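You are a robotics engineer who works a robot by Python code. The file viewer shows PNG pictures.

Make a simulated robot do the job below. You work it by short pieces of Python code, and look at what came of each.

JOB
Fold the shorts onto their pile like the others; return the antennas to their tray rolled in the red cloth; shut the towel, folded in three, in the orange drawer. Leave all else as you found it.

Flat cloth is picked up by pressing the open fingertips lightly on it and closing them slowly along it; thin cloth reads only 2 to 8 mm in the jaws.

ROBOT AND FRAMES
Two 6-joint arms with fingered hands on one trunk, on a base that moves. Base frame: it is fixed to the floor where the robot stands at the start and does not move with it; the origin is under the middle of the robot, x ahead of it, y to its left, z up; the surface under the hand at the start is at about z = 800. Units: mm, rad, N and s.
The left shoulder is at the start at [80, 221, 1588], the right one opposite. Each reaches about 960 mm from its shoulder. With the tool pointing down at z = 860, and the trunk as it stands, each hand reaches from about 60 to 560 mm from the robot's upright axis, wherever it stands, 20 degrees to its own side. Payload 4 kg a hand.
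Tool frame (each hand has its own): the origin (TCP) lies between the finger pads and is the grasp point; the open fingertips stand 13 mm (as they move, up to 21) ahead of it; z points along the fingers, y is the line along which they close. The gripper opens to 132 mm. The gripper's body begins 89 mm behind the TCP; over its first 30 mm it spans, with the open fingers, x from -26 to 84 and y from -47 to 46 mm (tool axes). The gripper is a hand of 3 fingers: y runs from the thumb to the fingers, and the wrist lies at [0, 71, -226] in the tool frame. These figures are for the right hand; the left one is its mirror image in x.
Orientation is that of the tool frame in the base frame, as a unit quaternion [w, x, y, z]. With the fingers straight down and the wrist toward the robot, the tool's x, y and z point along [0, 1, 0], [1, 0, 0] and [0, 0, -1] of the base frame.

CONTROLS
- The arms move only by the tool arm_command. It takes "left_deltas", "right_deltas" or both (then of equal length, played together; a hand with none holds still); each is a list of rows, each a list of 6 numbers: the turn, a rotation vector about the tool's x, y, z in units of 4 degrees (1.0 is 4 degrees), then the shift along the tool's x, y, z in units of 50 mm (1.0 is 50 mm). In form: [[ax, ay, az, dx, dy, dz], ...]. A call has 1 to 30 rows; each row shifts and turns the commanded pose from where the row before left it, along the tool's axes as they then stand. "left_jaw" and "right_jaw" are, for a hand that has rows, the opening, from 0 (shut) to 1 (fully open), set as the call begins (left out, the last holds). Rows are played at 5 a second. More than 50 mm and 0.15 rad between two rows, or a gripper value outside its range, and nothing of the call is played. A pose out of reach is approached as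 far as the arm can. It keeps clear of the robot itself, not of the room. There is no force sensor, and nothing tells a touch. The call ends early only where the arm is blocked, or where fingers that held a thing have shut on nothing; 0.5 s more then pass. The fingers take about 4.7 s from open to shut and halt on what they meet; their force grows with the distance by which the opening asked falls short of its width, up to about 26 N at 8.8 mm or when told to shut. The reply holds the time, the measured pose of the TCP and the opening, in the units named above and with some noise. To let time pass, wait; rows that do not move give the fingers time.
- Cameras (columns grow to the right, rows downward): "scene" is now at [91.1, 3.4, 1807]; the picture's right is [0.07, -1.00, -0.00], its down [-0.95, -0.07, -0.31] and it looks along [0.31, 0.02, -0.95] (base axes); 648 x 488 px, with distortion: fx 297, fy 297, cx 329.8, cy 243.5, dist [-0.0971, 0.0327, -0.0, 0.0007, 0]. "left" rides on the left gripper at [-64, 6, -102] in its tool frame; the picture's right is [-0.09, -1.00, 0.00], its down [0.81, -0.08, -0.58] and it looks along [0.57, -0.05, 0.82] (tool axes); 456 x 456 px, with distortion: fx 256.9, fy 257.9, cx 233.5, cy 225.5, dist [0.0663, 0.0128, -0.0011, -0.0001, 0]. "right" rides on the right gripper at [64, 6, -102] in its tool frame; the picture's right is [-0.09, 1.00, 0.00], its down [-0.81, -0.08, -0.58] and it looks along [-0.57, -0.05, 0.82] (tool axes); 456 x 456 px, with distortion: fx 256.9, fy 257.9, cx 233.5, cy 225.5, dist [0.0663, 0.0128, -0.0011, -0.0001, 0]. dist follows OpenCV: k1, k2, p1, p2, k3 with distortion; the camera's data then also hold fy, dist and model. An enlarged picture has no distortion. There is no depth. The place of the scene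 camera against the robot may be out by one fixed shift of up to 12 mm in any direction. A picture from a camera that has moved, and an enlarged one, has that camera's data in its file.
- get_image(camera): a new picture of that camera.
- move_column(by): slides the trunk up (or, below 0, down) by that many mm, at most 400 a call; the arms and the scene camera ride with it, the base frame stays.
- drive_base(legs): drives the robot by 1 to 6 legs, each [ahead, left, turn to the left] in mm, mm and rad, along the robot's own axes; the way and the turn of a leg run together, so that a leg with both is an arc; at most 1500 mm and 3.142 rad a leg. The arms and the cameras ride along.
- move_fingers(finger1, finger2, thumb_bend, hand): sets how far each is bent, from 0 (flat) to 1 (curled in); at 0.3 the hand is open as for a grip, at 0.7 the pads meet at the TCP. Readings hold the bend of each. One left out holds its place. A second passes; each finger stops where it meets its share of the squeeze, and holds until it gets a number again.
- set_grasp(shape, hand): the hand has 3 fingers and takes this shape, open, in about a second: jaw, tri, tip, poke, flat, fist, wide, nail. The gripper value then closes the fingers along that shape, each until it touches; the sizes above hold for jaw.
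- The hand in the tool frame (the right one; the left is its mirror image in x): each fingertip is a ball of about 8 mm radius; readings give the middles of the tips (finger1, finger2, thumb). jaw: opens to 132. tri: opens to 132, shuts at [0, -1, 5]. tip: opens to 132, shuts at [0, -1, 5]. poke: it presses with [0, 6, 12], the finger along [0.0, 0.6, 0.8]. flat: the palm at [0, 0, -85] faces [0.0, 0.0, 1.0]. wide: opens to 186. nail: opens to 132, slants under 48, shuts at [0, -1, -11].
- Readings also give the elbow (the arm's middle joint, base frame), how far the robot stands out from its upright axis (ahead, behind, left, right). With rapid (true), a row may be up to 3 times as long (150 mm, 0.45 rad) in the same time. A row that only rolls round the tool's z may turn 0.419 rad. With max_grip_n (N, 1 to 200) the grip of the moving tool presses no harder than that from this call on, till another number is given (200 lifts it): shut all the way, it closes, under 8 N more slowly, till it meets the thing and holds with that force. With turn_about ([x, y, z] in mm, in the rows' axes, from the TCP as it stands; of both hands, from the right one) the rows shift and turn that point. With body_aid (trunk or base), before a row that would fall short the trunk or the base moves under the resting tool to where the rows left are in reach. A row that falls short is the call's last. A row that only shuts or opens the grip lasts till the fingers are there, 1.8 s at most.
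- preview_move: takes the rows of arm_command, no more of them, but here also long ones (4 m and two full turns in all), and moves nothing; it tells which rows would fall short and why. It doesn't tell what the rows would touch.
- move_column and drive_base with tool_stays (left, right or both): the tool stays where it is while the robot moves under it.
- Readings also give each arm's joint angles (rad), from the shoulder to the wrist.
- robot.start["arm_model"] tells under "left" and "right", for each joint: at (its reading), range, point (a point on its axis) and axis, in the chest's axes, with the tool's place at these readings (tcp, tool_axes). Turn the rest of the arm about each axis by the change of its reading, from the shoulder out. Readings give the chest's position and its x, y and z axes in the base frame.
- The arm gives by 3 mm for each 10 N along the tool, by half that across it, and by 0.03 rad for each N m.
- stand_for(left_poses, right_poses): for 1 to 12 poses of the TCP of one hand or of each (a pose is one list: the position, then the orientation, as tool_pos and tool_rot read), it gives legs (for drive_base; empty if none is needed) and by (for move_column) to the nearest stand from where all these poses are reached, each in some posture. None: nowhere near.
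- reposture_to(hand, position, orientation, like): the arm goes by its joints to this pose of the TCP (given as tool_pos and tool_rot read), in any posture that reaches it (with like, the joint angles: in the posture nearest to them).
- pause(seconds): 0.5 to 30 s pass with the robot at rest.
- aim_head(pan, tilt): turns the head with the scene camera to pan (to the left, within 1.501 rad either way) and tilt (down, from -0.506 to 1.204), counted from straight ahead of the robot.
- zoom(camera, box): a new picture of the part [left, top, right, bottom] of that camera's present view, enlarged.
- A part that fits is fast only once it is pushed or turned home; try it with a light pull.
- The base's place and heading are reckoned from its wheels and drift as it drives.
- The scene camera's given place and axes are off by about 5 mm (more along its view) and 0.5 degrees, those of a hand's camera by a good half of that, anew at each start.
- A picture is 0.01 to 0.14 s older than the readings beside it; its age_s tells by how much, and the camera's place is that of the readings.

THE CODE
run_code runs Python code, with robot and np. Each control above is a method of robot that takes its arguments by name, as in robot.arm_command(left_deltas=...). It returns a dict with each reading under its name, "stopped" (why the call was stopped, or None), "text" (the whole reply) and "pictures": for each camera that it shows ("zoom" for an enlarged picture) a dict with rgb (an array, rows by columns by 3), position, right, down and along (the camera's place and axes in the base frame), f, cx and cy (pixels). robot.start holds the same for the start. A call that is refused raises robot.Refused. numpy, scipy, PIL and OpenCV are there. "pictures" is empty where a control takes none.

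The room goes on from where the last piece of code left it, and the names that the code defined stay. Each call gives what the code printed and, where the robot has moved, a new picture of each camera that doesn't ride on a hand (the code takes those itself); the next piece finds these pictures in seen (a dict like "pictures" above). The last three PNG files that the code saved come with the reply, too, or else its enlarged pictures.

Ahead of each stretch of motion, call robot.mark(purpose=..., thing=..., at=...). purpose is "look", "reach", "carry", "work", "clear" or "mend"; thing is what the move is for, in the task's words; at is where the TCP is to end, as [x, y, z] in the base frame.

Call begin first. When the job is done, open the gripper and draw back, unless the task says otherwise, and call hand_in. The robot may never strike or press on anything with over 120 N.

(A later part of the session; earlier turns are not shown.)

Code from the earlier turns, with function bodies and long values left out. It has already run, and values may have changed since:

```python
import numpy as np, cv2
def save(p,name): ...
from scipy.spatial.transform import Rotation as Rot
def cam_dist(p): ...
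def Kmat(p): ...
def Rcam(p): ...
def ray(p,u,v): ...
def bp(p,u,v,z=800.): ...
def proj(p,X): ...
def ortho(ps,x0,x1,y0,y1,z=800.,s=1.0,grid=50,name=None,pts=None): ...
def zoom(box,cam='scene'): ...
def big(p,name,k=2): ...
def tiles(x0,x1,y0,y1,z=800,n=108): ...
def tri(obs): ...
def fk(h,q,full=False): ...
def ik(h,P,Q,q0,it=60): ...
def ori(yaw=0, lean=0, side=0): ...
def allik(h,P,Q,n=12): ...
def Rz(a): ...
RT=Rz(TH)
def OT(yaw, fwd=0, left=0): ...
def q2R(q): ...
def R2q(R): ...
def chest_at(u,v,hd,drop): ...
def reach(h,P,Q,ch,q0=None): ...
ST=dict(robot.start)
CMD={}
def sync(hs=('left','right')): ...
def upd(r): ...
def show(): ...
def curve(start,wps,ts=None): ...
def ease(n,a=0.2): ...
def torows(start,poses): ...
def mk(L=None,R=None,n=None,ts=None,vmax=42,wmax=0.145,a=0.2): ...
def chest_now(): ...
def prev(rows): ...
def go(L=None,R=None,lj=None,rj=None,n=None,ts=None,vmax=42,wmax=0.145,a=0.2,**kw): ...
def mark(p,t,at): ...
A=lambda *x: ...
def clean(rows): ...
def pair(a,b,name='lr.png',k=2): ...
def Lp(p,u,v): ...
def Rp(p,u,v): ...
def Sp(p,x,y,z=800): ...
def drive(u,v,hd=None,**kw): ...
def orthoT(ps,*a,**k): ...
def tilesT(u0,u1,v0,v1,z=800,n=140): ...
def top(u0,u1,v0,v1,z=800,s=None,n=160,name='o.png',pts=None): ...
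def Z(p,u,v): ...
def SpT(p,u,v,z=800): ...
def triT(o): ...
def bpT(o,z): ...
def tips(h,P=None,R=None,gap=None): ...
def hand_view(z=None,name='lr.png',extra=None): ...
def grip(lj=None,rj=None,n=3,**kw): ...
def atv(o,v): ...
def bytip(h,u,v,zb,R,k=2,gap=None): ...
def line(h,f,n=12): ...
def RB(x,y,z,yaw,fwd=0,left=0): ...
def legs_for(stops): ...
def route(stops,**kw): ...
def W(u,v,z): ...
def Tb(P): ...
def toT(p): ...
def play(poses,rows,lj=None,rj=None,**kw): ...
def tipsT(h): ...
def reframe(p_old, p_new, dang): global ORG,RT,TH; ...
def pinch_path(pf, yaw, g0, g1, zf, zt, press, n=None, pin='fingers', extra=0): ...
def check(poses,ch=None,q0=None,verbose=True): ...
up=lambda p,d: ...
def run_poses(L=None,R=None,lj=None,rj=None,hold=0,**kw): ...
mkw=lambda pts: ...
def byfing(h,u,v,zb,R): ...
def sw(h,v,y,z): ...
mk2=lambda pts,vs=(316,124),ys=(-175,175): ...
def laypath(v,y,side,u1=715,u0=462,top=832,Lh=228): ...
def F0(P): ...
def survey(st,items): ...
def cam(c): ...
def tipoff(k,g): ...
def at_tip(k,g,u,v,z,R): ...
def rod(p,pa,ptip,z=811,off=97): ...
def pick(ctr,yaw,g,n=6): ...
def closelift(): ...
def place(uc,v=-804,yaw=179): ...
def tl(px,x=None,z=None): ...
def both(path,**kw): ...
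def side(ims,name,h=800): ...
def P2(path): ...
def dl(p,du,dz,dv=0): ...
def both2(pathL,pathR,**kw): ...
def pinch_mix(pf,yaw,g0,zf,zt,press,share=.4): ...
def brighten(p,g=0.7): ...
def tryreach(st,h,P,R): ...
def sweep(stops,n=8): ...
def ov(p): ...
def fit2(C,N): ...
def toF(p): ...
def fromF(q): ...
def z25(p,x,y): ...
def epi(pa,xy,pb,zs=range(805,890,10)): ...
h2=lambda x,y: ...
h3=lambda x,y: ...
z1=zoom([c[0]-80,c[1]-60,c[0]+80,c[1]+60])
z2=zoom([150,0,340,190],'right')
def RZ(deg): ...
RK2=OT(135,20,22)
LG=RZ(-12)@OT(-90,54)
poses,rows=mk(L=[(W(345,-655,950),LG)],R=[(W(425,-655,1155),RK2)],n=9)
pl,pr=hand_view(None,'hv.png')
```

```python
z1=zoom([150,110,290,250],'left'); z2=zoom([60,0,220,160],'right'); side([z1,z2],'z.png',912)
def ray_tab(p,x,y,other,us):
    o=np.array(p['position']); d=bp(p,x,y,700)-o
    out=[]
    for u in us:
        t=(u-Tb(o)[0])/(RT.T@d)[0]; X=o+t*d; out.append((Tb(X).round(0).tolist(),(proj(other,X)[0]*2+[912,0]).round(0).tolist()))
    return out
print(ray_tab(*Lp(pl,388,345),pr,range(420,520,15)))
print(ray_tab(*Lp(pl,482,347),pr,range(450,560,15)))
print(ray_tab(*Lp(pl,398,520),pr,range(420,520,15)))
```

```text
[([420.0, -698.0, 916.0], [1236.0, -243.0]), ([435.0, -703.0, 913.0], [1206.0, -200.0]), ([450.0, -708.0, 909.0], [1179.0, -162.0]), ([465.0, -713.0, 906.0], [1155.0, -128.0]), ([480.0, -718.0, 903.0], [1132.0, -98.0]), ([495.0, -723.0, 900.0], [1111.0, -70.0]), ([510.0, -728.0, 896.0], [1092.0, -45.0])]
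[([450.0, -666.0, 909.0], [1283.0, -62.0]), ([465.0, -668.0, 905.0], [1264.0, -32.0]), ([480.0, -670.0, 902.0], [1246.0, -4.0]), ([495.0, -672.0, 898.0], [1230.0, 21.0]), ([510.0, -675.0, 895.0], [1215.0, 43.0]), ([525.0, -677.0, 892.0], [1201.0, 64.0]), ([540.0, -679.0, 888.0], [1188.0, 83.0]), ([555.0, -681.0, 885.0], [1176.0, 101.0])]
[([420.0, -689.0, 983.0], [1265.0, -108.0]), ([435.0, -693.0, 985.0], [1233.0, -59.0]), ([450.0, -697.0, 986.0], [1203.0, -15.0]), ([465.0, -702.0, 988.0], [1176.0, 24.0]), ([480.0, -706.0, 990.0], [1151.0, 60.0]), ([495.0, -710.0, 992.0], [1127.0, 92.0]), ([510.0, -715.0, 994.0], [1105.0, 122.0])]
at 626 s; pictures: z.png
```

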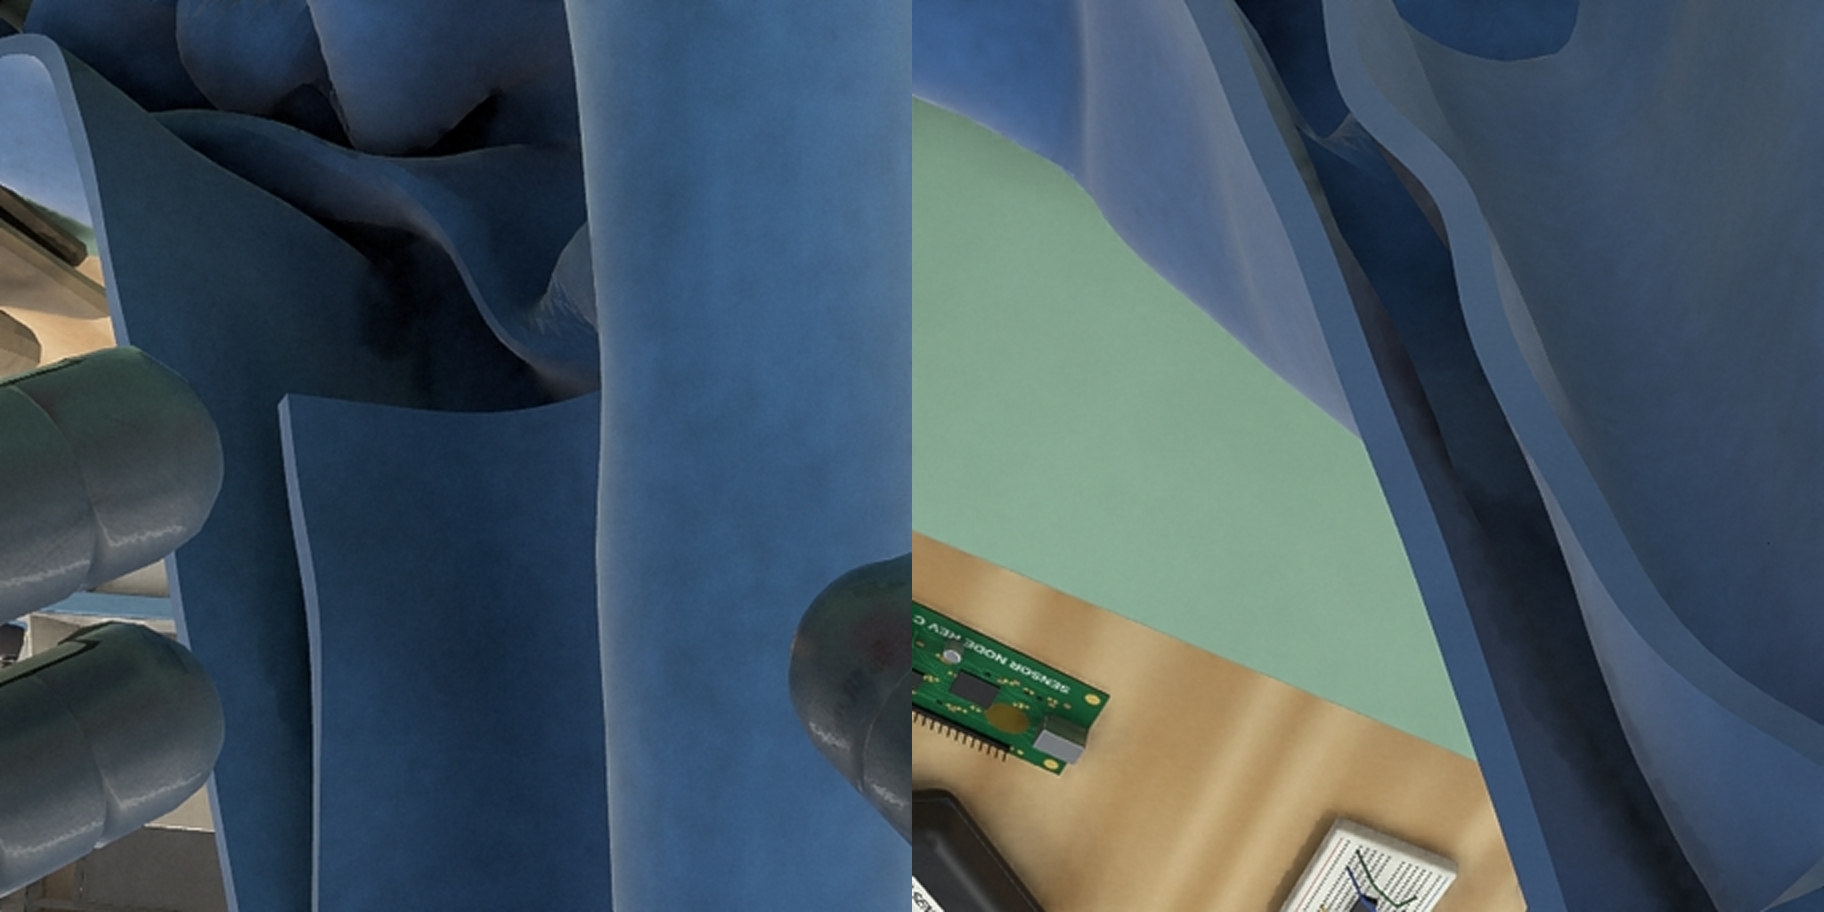

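```python
print('KB edge',ray_tab(*Lp(pl,368,480),pr,range(470,560,15)))
pl1,pr1,zl1=pl,pr,z1
LG=RZ(-4)@OT(-80,54)
PG=W(480,-704,932)
poses,rows=mk(L=[(PG-LG[:,2]*75+A(0,0,-12),LG)],n=5); check({'left':poses['left'],'right':[CMD['right']]*5})
poses2,_=mk(L=[(PG,LG)],n=5); check({'left':poses2['left'],'right':[CMD['right']]*5})
```

```text
KB edge [([470.0, -720.0, 971.0], [1119.0, -32.0]), ([485.0, -725.0, 972.0], [1093.0, 3.0]), ([500.0, -731.0, 973.0], [1068.0, 34.0]), ([515.0, -736.0, 974.0], [1045.0, 63.0]), ([530.0, -741.0, 974.0], [1023.0, 90.0]), ([545.0, -747.0, 975.0], [1003.0, 114.0])]
left n 5 maxerr 0.0 bad [] margins [1.23 1.18 0.79 1.84 0.44 2.23] step 0.08 min|j6| 1.41 joint-table 263 end [-0.64  0.3   0.    1.49 -0.98 -1.57 -0.59]
right n 5 maxerr 0.0 bad [] margins [1.4  1.56 0.78 2.34 0.29 1.1 ] step 0.00 min|j6| 1.72 joint-table 331 end [-0.46  0.61  0.    1.78 -0.52 -1.72 -1.9 ]
arm-arm 121
left n 5 maxerr 0.0 bad [] margins [1.25 1.2  0.83 1.84 0.58 2.23] step 0.16 min|j6| 1.39 joint-table 263 end [-0.58  0.45  0.    1.18 -0.98 -1.42 -0.48]
right n 5 maxerr 0.0 bad [] margins [1.4  1.56 0.78 2.34 0.29 1.1 ] step 0.00 min|j6| 1.72 joint-table 331 end [-0.46  0.61  0.    1.78 -0.52 -1.72 -1.9 ]
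arm-arm 138
at 626 s; pictures: none, as the robot has not moved
```

```python
mark('work','towel: draw it out so its left corner hangs free',W(316,-654,1154))
drive(-340,-700,0); upd(robot.pause(seconds=0.5)); show()
pl,pr=hand_view(None,'hv.png')
```

```text
left T [ 235.9 -666.4  949.5] y [-0.21 -0.98  0.  ] z [ 0.79 -0.17 -0.59] gap 44.5 q [-0.63 -0.02  0.    1.82 -1.03 -1.38 -0.8 ] tips [[-12.2, 30.0, 5.8], [11.5, 30.2, 5.0], [-0.2, -31.1, 3.9]]
right T [ 316.2 -666.4 1153.6] y [-0.66  0.75  0.04] z [ 0.34  0.35 -0.87] gap 0.0 q [-0.47  0.61  0.    1.78 -0.53 -1.72 -1.9 ] tips [[12.4, 4.6, 5.8], [-12.1, 5.4, 4.8], [-0.4, -9.5, 4.5]]
base T [-342. -699.] hd -0.2 chest z 1417.0 t 628.5 stopped None
at 630 s; pictures: scene, hv.png
```

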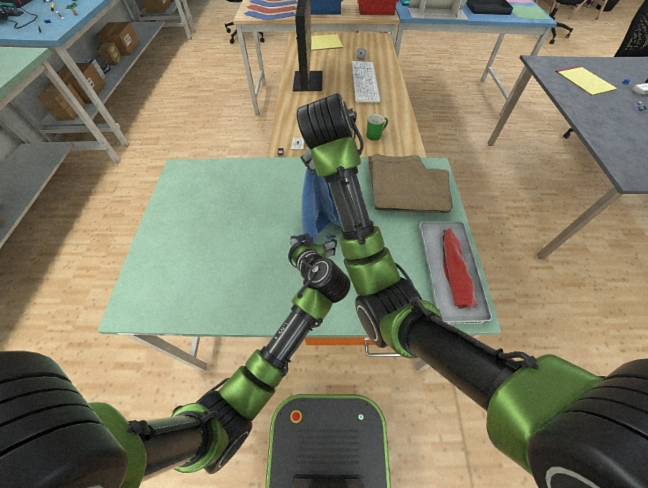

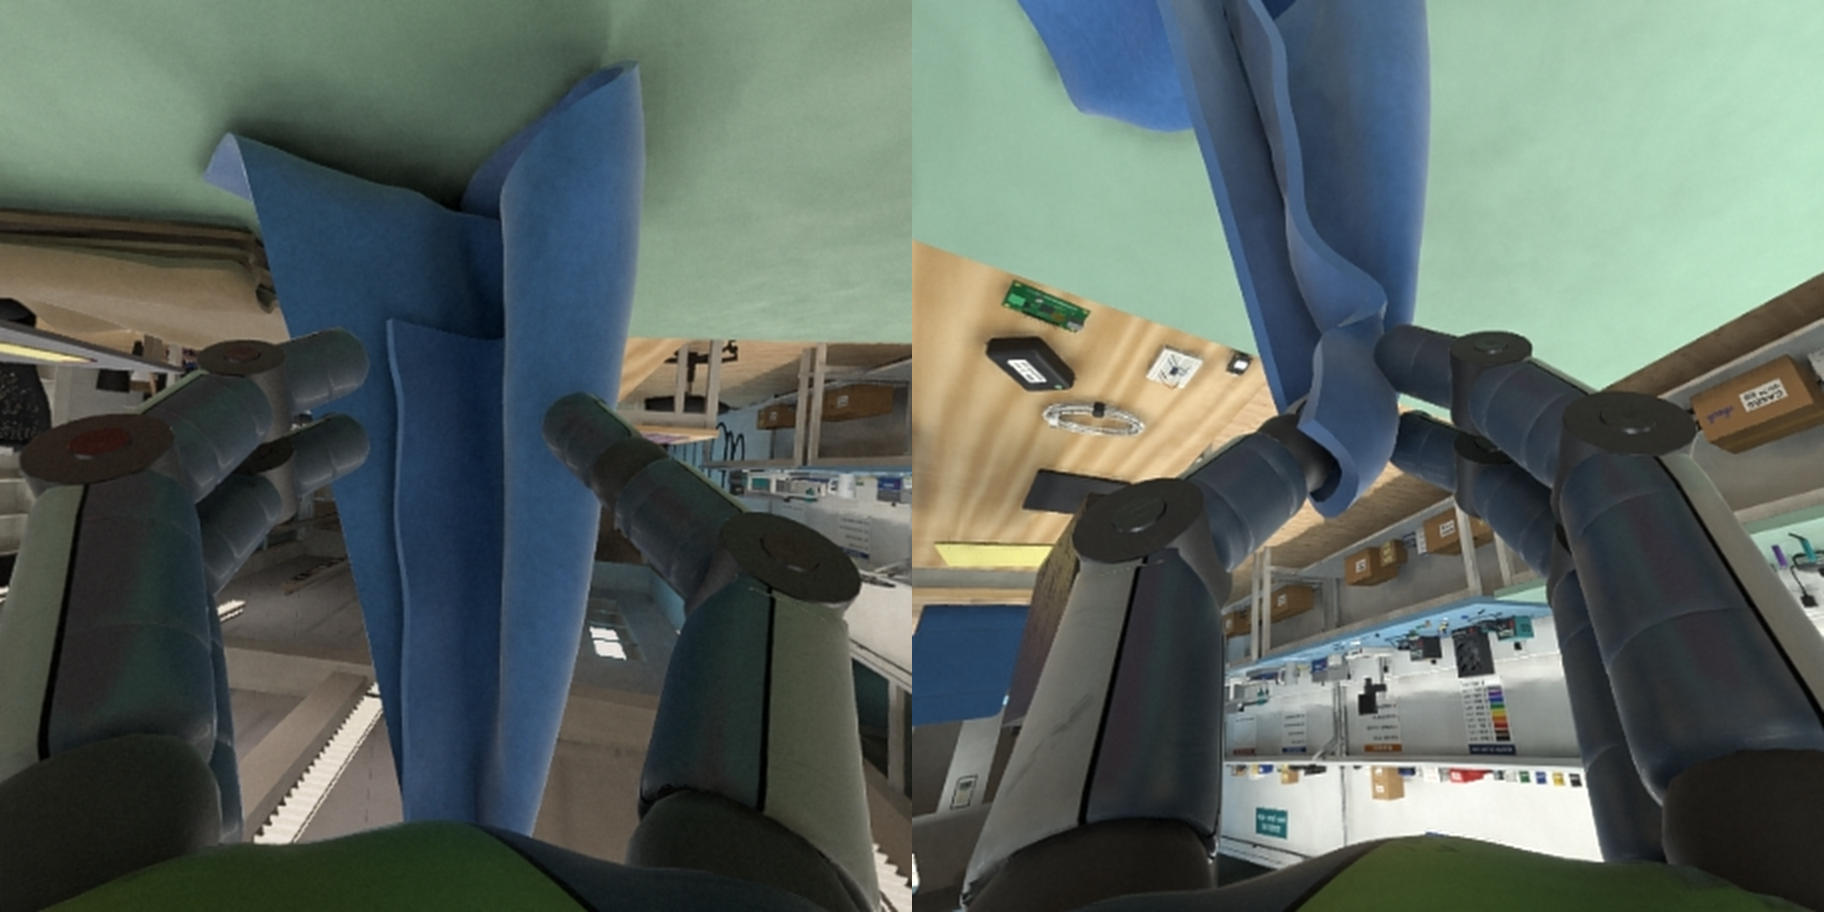

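```python
for xy in [(390,321),(401,420),(398,520),(406,650)]:
    print(xy,ray_tab(*Lp(pl,*xy),pr,range(300,380,15)))
print('KB',ray_tab(*Lp(pl,345,540),pr,range(320,420,15)))
pl1,pr1=pl,pr
LG=RZ(-6)@OT(-84,54)
poses,rows=mk(L=[(W(272,-700,935),LG)],n=4); check({'left':poses['left'],'right':[CMD['right']]*4})
```

```text
(390, 321) [([300.0, -707.0, 909.0], [1256.0, -287.0]), ([315.0, -712.0, 905.0], [1225.0, -240.0]), ([330.0, -717.0, 901.0], [1197.0, -200.0]), ([345.0, -722.0, 897.0], [1172.0, -164.0]), ([360.0, -727.0, 893.0], [1148.0, -133.0]), ([375.0, -732.0, 889.0], [1127.0, -104.0])]
(401, 420) [([300.0, -700.0, 945.0], [1279.0, -209.0]), ([315.0, -704.0, 944.0], [1247.0, -160.0]), ([330.0, -709.0, 943.0], [1218.0, -117.0]), ([345.0, -713.0, 942.0], [1191.0, -79.0]), ([360.0, -718.0, 940.0], [1167.0, -45.0]), ([375.0, -722.0, 939.0], [1145.0, -14.0])]
(398, 520) [([300.0, -698.0, 981.0], [1287.0, -143.0]), ([315.0, -702.0, 983.0], [1253.0, -90.0]), ([330.0, -707.0, 985.0], [1222.0, -43.0]), ([345.0, -711.0, 987.0], [1193.0, -1.0]), ([360.0, -715.0, 989.0], [1167.0, 36.0]), ([375.0, -720.0, 991.0], [1142.0, 71.0])]
(406, 650) [([300.0, -691.0, 1026.0], [1314.0, -35.0]), ([315.0, -695.0, 1032.0], [1278.0, 24.0]), ([330.0, -699.0, 1038.0], [1244.0, 77.0]), ([345.0, -702.0, 1043.0], [1213.0, 125.0]), ([360.0, -706.0, 1049.0], [1185.0, 168.0]), ([375.0, -710.0, 1055.0], [1158.0, 208.0])]
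KB [([320.0, -725.0, 994.0], [1168.0, -123.0]), ([335.0, -731.0, 996.0], [1131.0, -74.0]), ([350.0, -737.0, 999.0], [1098.0, -30.0]), ([365.0, -743.0, 1002.0], [1066.0, 11.0]), ([380.0, -749.0, 1004.0], [1036.0, 48.0]), ([395.0, -755.0, 1007.0], [1008.0, 82.0]), ([410.0, -761.0, 1010.0], [981.0, 113.0])]
left n 4 maxerr 0.0 bad [] margins [1.21 1.18 0.81 1.84 0.5  2.24] step 0.07 min|j6| 1.40 joint-table 274 end [-0.66  0.17  0.    1.57 -1.02 -1.51 -0.61]
right n 4 maxerr 0.1 bad [] margins [1.4  1.55 0.8  2.34 0.29 1.1 ] step 0.00 min|j6| 1.71 joint-table 335 end [-0.46  0.61  0.    1.77 -0.52 -1.71 -1.9 ]
arm-arm 131
at 630 s; pictures: none, as the robot has not moved
```

```python
mark('reach','towel: left corner',W(338,-700,930))
go(L=[(W(272,-706,925),LG)],n=4,lj=38)
pl,pr=hand_view(None,'hv.png')
```

```text
left at [ 270.8 -706.4  925.8] err [-1.2 -0.4  0.8] rot 0.005 gap 36.1
at 631 s; pictures: scene, hv.png
```

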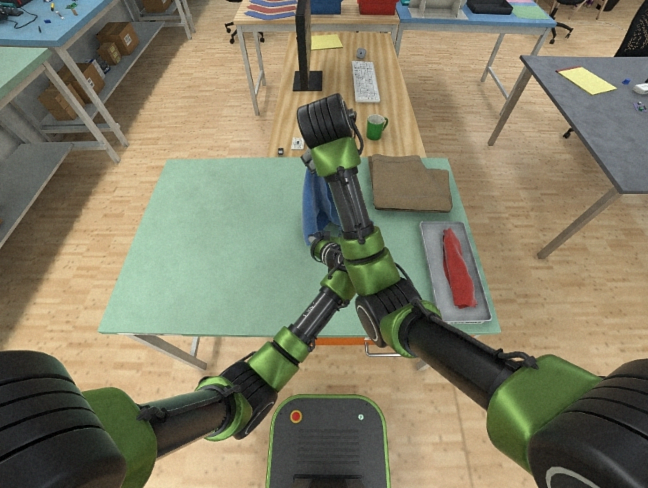

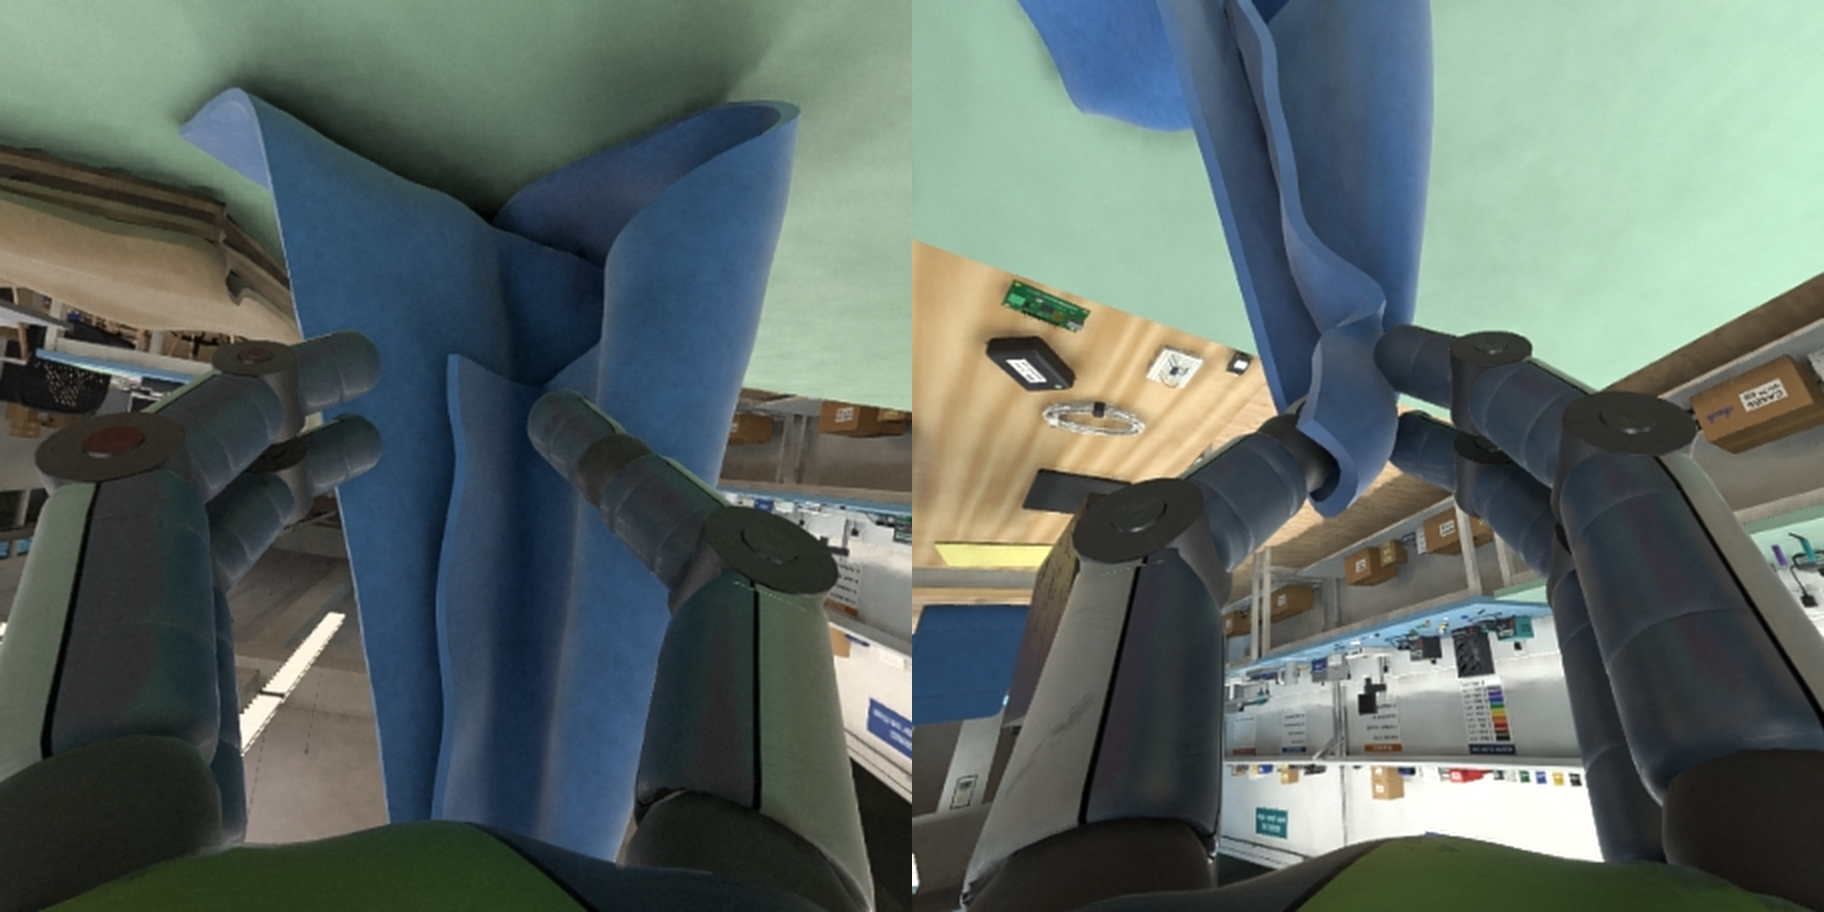

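```python
print('A',triT([Lp(pl1,390,321),Lp(pl,453,355)]),'hem',triT([Lp(pl1,401,420),Lp(pl,460,452)]),'valley',triT([Lp(pl1,485,338),Lp(pl,535,387)]))
print('cone foot',triT([Lp(pl1,636,63),Lp(pl,795,106)]),'cone edge',triT([Lp(pl1,503,190),Lp(pl,610,250)]),'KB foot',triT([Lp(pl1,235,135),Lp(pl,240,90)]))
print('KB',ray_tab(*Lp(pl,322,430),pl1,range(320,420,15)))
print(tipsT('left'))
```

```text
A (array([ 321.2, -713.7,  901.7]), [1.4, 1.4]) hem (array([ 328.1, -707.2,  937. ]), [5.8, 5.8]) valley (array([ 362.1, -680.1,  899.1]), [0.5, 0.5])
cone foot (array([ 303.2, -627.4,  820.1]), [0.3, 0.3]) cone edge (array([ 306.7, -670.1,  861.8]), [3.1, 3.1]) KB foot (array([ 360.3, -813.8,  804.6]), [0.3, 0.3])
KB [([320.0, -752.0, 932.0], [1209.0, 384.0]), ([335.0, -756.0, 931.0], [1216.0, 388.0]), ([350.0, -760.0, 931.0], [1223.0, 392.0]), ([365.0, -764.0, 931.0], [1228.0, 395.0]), ([380.0, -768.0, 930.0], [1234.0, 398.0]), ([395.0, -773.0, 930.0], [1238.0, 401.0]), ([410.0, -777.0, 930.0], [1242.0, 403.0])]
[[ 267.1 -734.6  915.5]
 [ 280.1 -732.3  934.8]
 [ 276.  -680.4  921.4]]
at 631 s; pictures: none, as the robot has not moved
```

```python
poses,rows=mk(L=[(W(305,-708,930),LG),(W(340,-708,931),LG)],n=6); check({'left':poses['left'],'right':[CMD['right']]*6})
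play(poses,rows,lj=36)
pl,pr=hand_view(None,'hv0.png')
go(L=[(W(340,-699,931),LG)],n=6,lj=0)
grip(lj=0,n=1); show()
pl,pr=hand_view(None,'hv.png')
```

```text
left n 6 maxerr 0.1 bad [] margins [1.2  1.34 1.05 1.84 0.52 2.42] step 0.04 min|j6| 1.41 joint-table 265 end [-0.59  0.33  0.    1.33 -1.01 -1.41 -0.58]
right n 6 maxerr 0.0 bad [] margins [1.4  1.55 0.8  2.34 0.29 1.1 ] step 0.00 min|j6| 1.71 joint-table 335 end [-0.46  0.61  0.    1.77 -0.52 -1.71 -1.9 ]
arm-arm 136
left at [ 339.1 -708.3  932.2] err [-0.9 -0.3  1.2] rot 0.004 gap 35.3
left at [ 339.5 -700.   932.2] err [-0.5 -1.   1.2] rot 0.005 gap 0.0
left T [ 339.6 -700.1  932.2] y [-0.05 -1.    0.08] z [ 0.81 -0.09 -0.59] gap 0.0 q [-0.58  0.31  0.    1.37 -1.01 -1.4  -0.6 ] tips [[-12.0, 5.1, 5.7], [12.3, 9.0, 6.1], [-0.1, -4.0, 5.1]]
right T [ 316.6 -666.6 1153.5] y [-0.66  0.75  0.04] z [ 0.34  0.35 -0.87] gap 0.0 q [-0.47  0.61  0.    1.78 -0.53 -1.72 -1.9 ] tips [[12.4, 4.6, 5.8], [-12.1, 5.4, 4.8], [-0.4, -9.5, 4.5]]
base T [-342. -699.] hd -0.2 chest z 1417.0 t 635.7 stopped None
at 636 s; pictures: scene, hv0.png, hv.png
```

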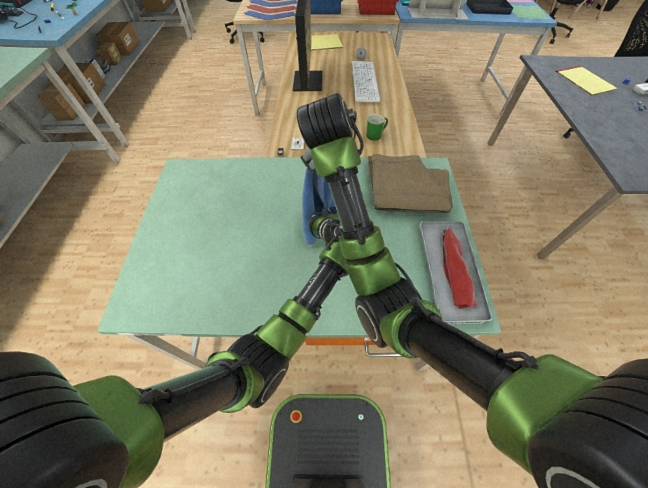

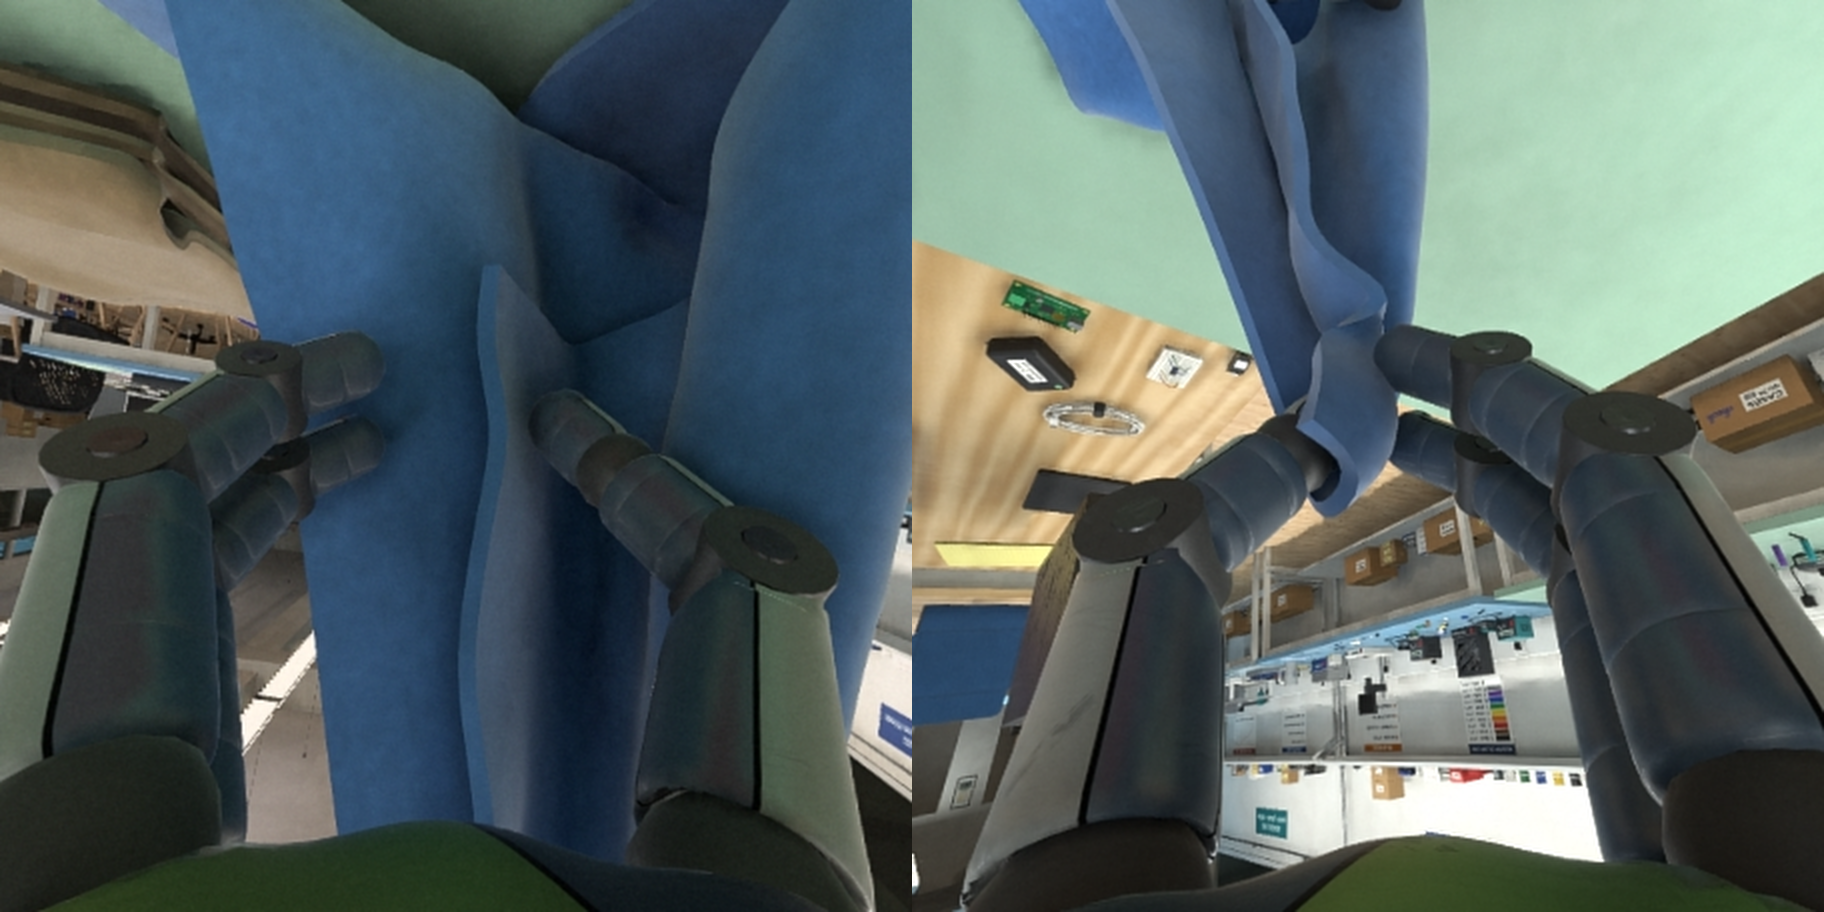

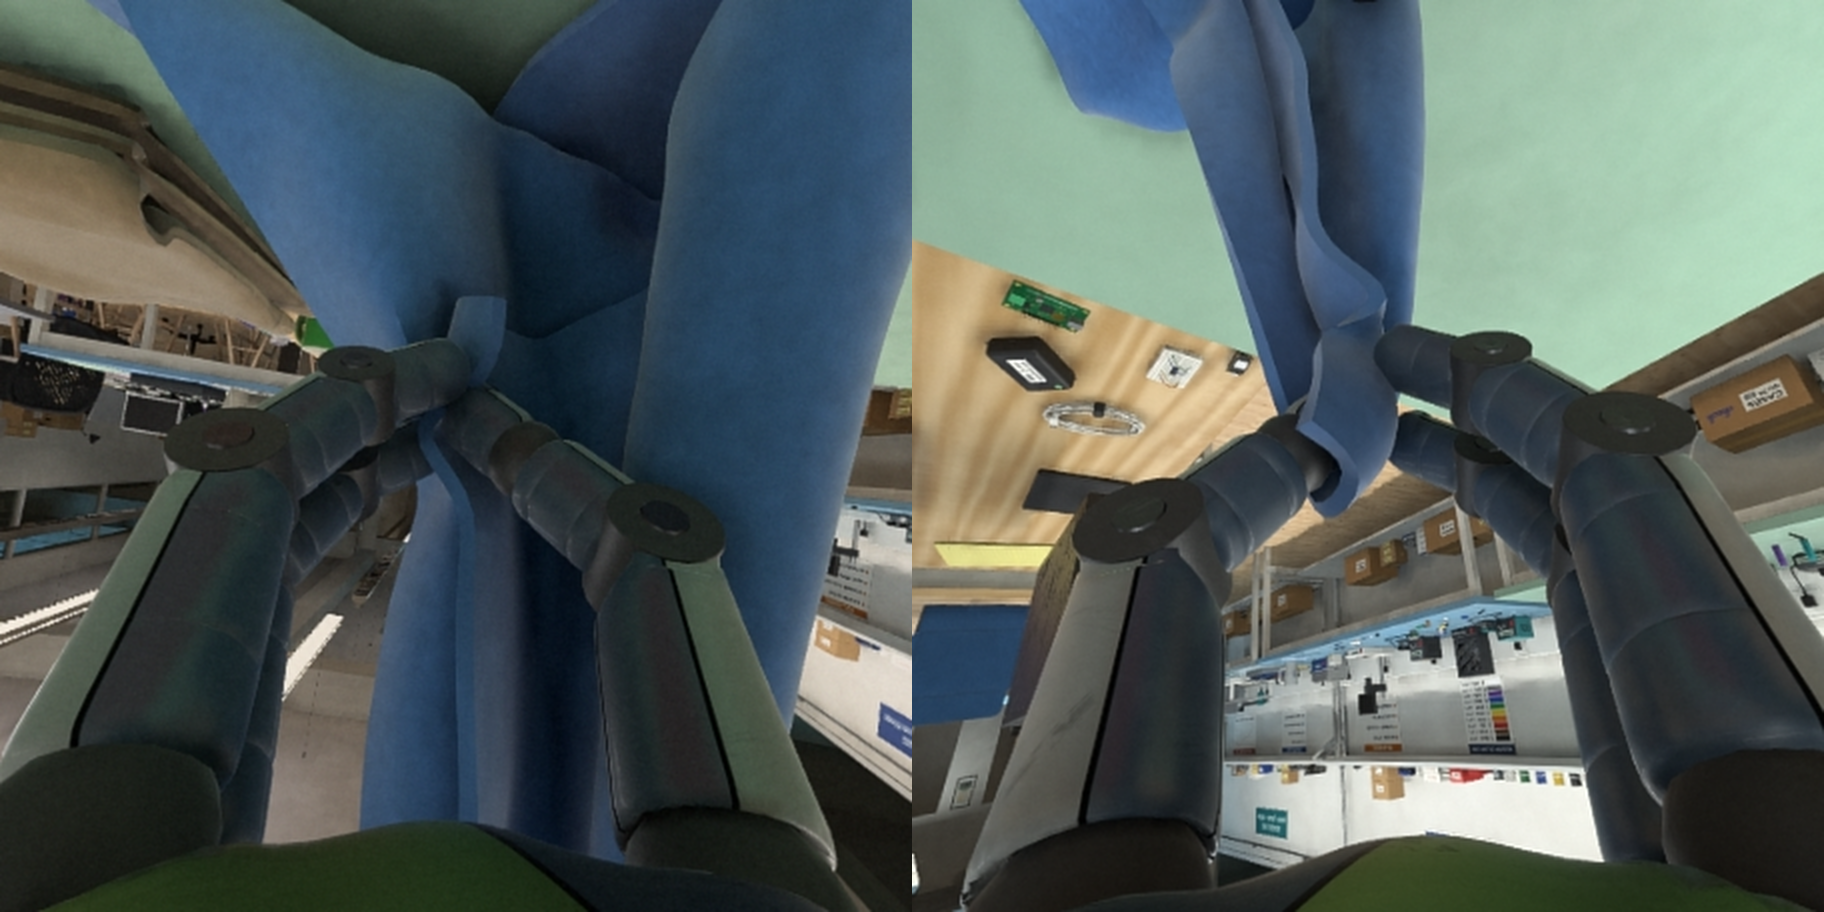

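```python
z1=zoom([160,130,300,270],'left'); z2=zoom([100,0,240,140],'right'); side([brighten(z1,.6),brighten(z2,.8)],'z.png',950)
```

```text
at 636 s; pictures: z.png
```

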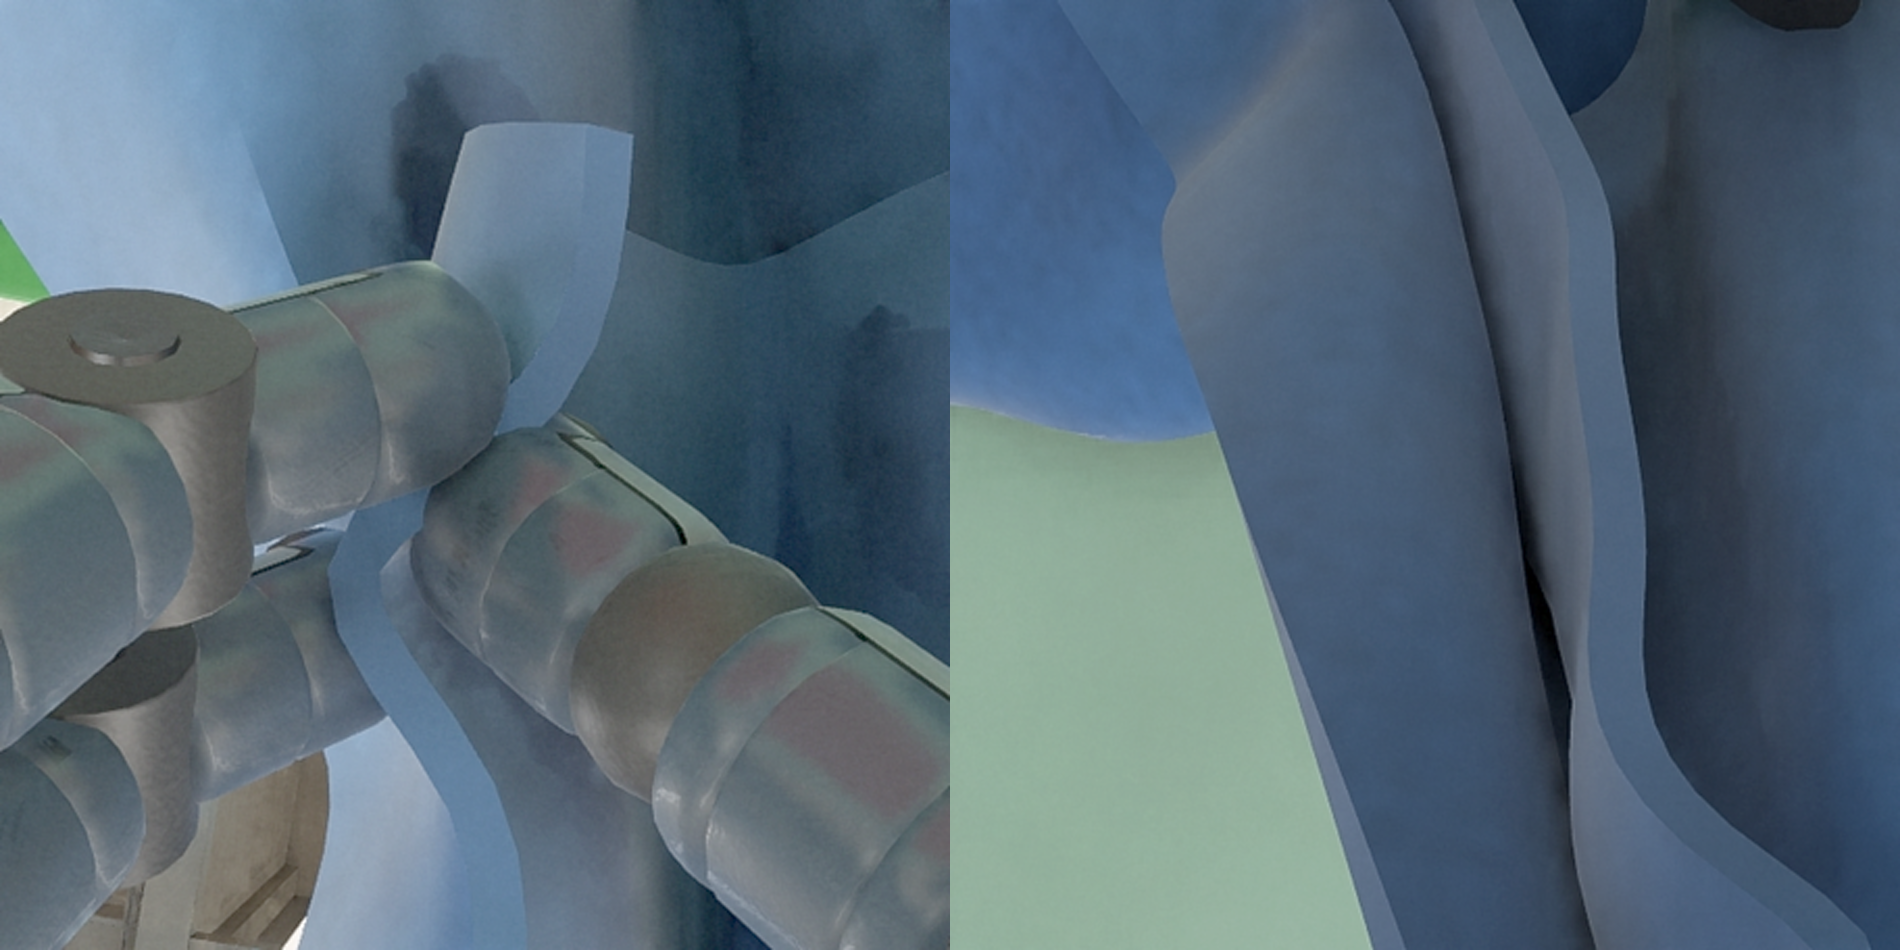

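```python
mark('mend','towel: deeper pinch on the left corner',W(360,-706,930))
grip(lj=24,n=1)
pl,pr=hand_view(None,'hv0.png')
go(L=[(W(360,-706,930),LG)],n=4,lj=24)
pl,pr=hand_view(None,'hv.png')
```

```text
left at [ 359.2 -706.6  930.8] err [-0.8 -0.6  0.8] rot 0.004 gap 19.6
at 640 s; pictures: scene, hv0.png, hv.png
```

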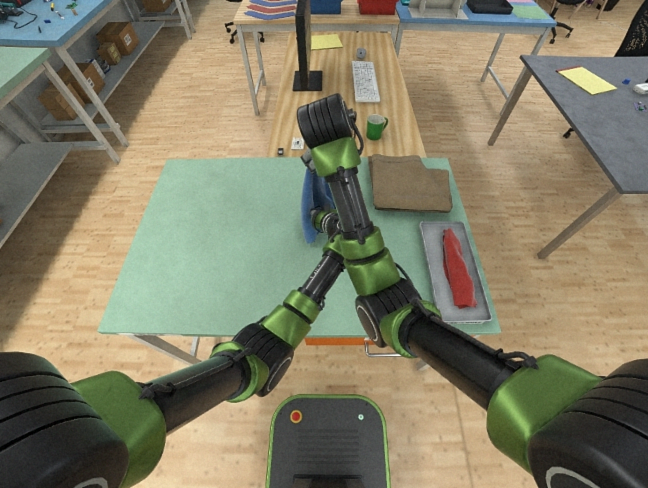

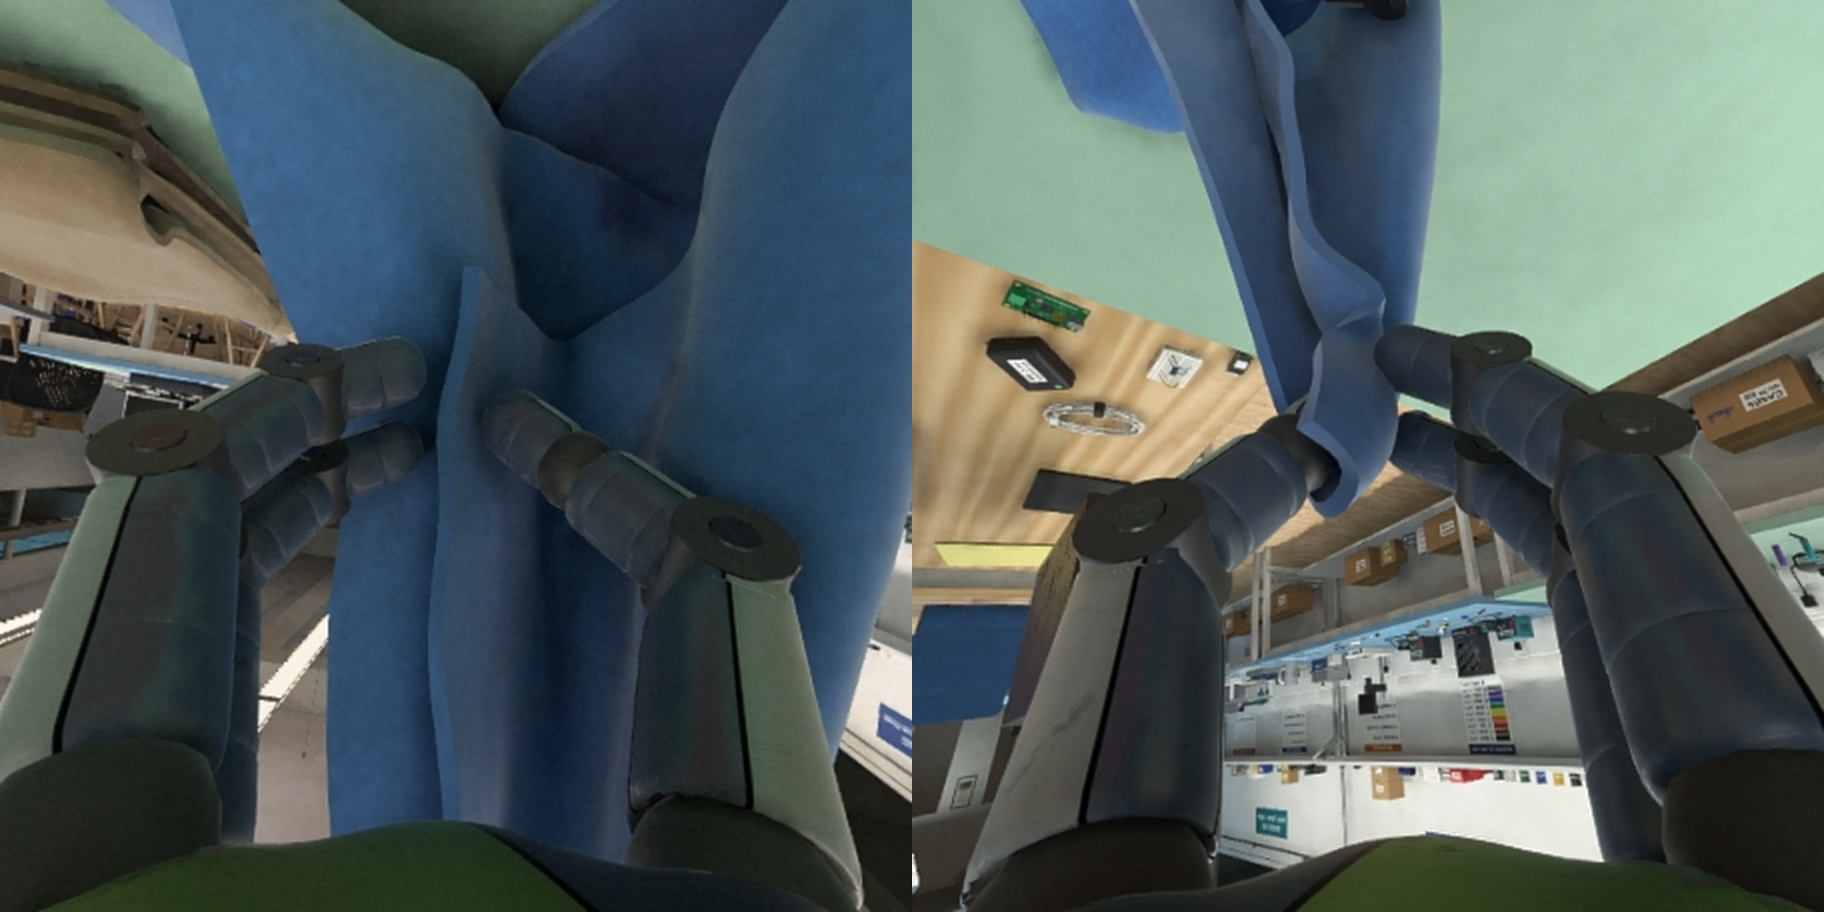

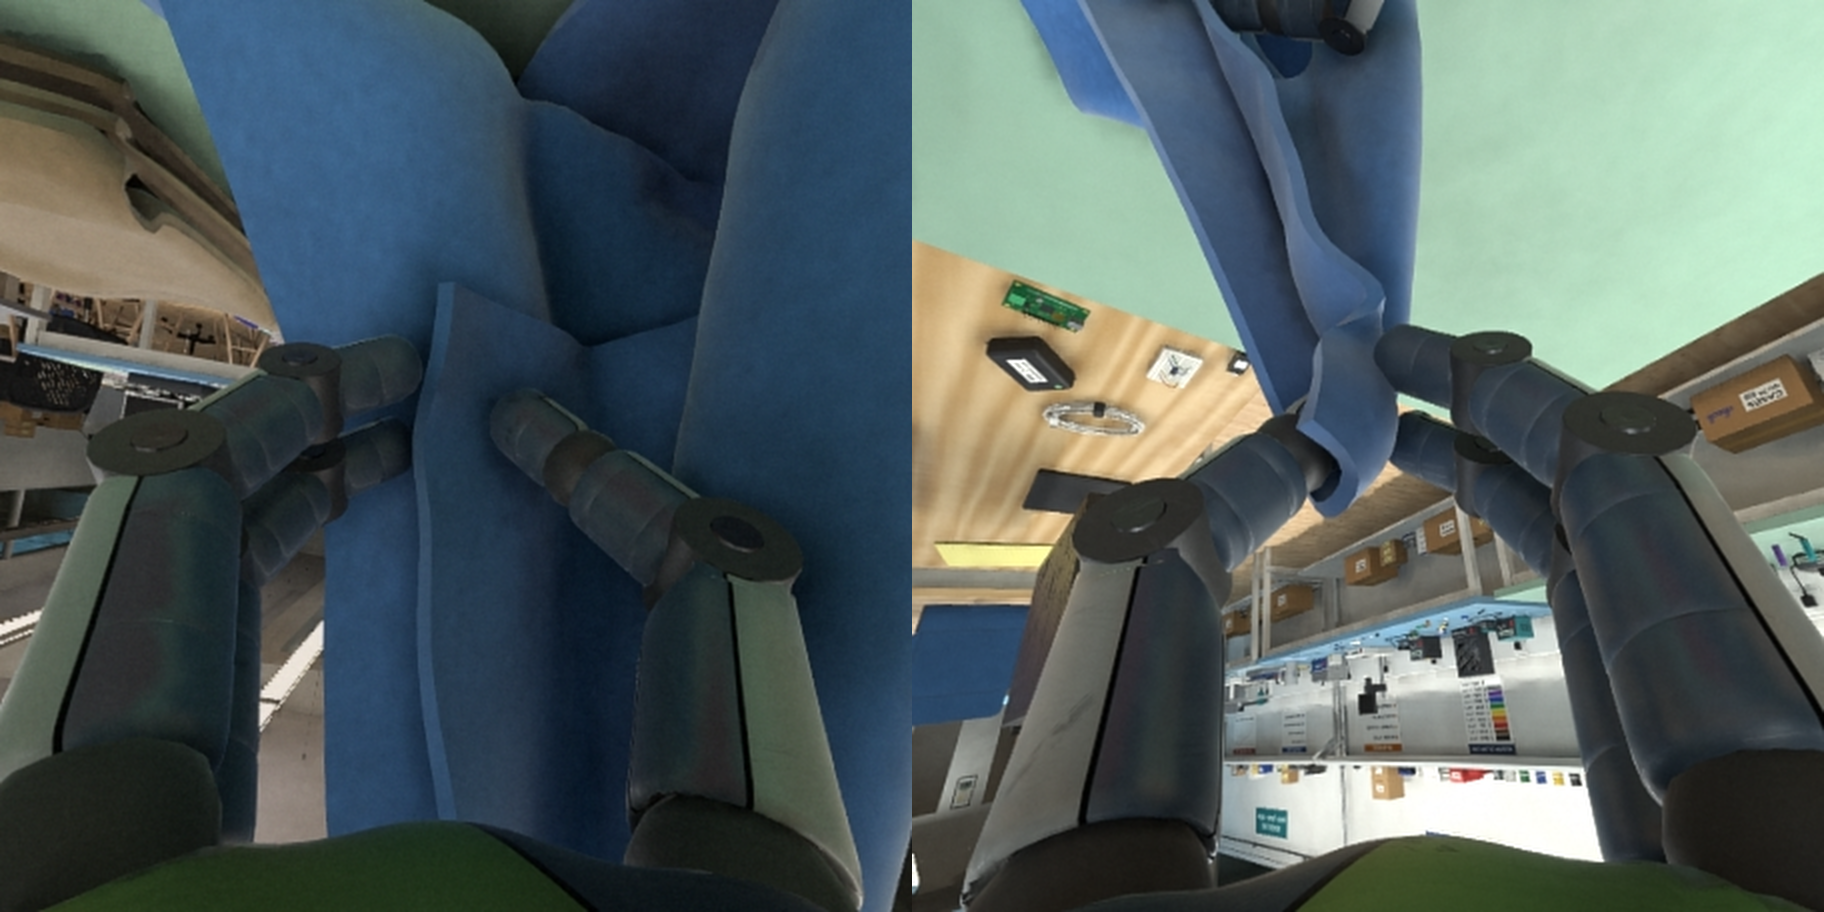

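```python
print(ray_tab(*Lp(pl,445,283),pr,range(325,375,8)))
print(ray_tab(*Lp(pl,422,430),pr,range(325,375,8)))
print(ray_tab(*Lp(pl,425,600),pr,range(325,375,8)))
print(ray_tab(*Lp(pl,435,750),pr,range(325,375,8)))
print(tipsT('left'), proj(pr,tips('left'))*2+[912,0])
z1=zoom([160,130,300,270],'left'); z2=zoom([110,0,230,120],'right'); side([brighten(z1,.6),brighten(z2,.7)],'z.png',950)
```

```text
[([325.0, -712.0, 911.0], [1215.0, -192.0]), ([333.0, -713.0, 908.0], [1206.0, -168.0]), ([341.0, -714.0, 906.0], [1198.0, -145.0]), ([349.0, -714.0, 903.0], [1190.0, -124.0]), ([357.0, -715.0, 900.0], [1182.0, -104.0]), ([365.0, -716.0, 898.0], [1175.0, -86.0]), ([373.0, -716.0, 895.0], [1168.0, -68.0])]
[([325.0, -712.0, 936.0], [1214.0, -157.0]), ([333.0, -713.0, 935.0], [1205.0, -130.0]), ([341.0, -714.0, 935.0], [1196.0, -104.0]), ([349.0, -714.0, 934.0], [1187.0, -80.0]), ([357.0, -715.0, 934.0], [1179.0, -58.0]), ([365.0, -716.0, 934.0], [1171.0, -37.0]), ([373.0, -716.0, 933.0], [1164.0, -17.0])]
[([325.0, -707.0, 963.0], [1228.0, -101.0]), ([333.0, -707.0, 965.0], [1219.0, -69.0]), ([341.0, -708.0, 967.0], [1210.0, -40.0]), ([349.0, -708.0, 969.0], [1201.0, -12.0]), ([357.0, -708.0, 972.0], [1193.0, 14.0]), ([365.0, -708.0, 974.0], [1186.0, 38.0]), ([373.0, -709.0, 976.0], [1178.0, 61.0])]
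[([325.0, -702.0, 986.0], [1244.0, -48.0]), ([333.0, -701.0, 990.0], [1235.0, -12.0]), ([341.0, -701.0, 994.0], [1227.0, 21.0]), ([349.0, -701.0, 999.0], [1219.0, 52.0]), ([357.0, -701.0, 1003.0], [1211.0, 81.0]), ([365.0, -700.0, 1007.0], [1204.0, 109.0]), ([373.0, -700.0, 1012.0], [1196.0, 136.0])]
[[ 355.4 -724.   919.9]
 [ 369.8 -723.4  939.9]
 [ 363.3 -688.6  927.5]] [[1156.52547315 -104.18917549]
 [1145.59711784  -30.66268859]
 [1238.57587445    2.82351199]]
at 640 s; pictures: z.png
```

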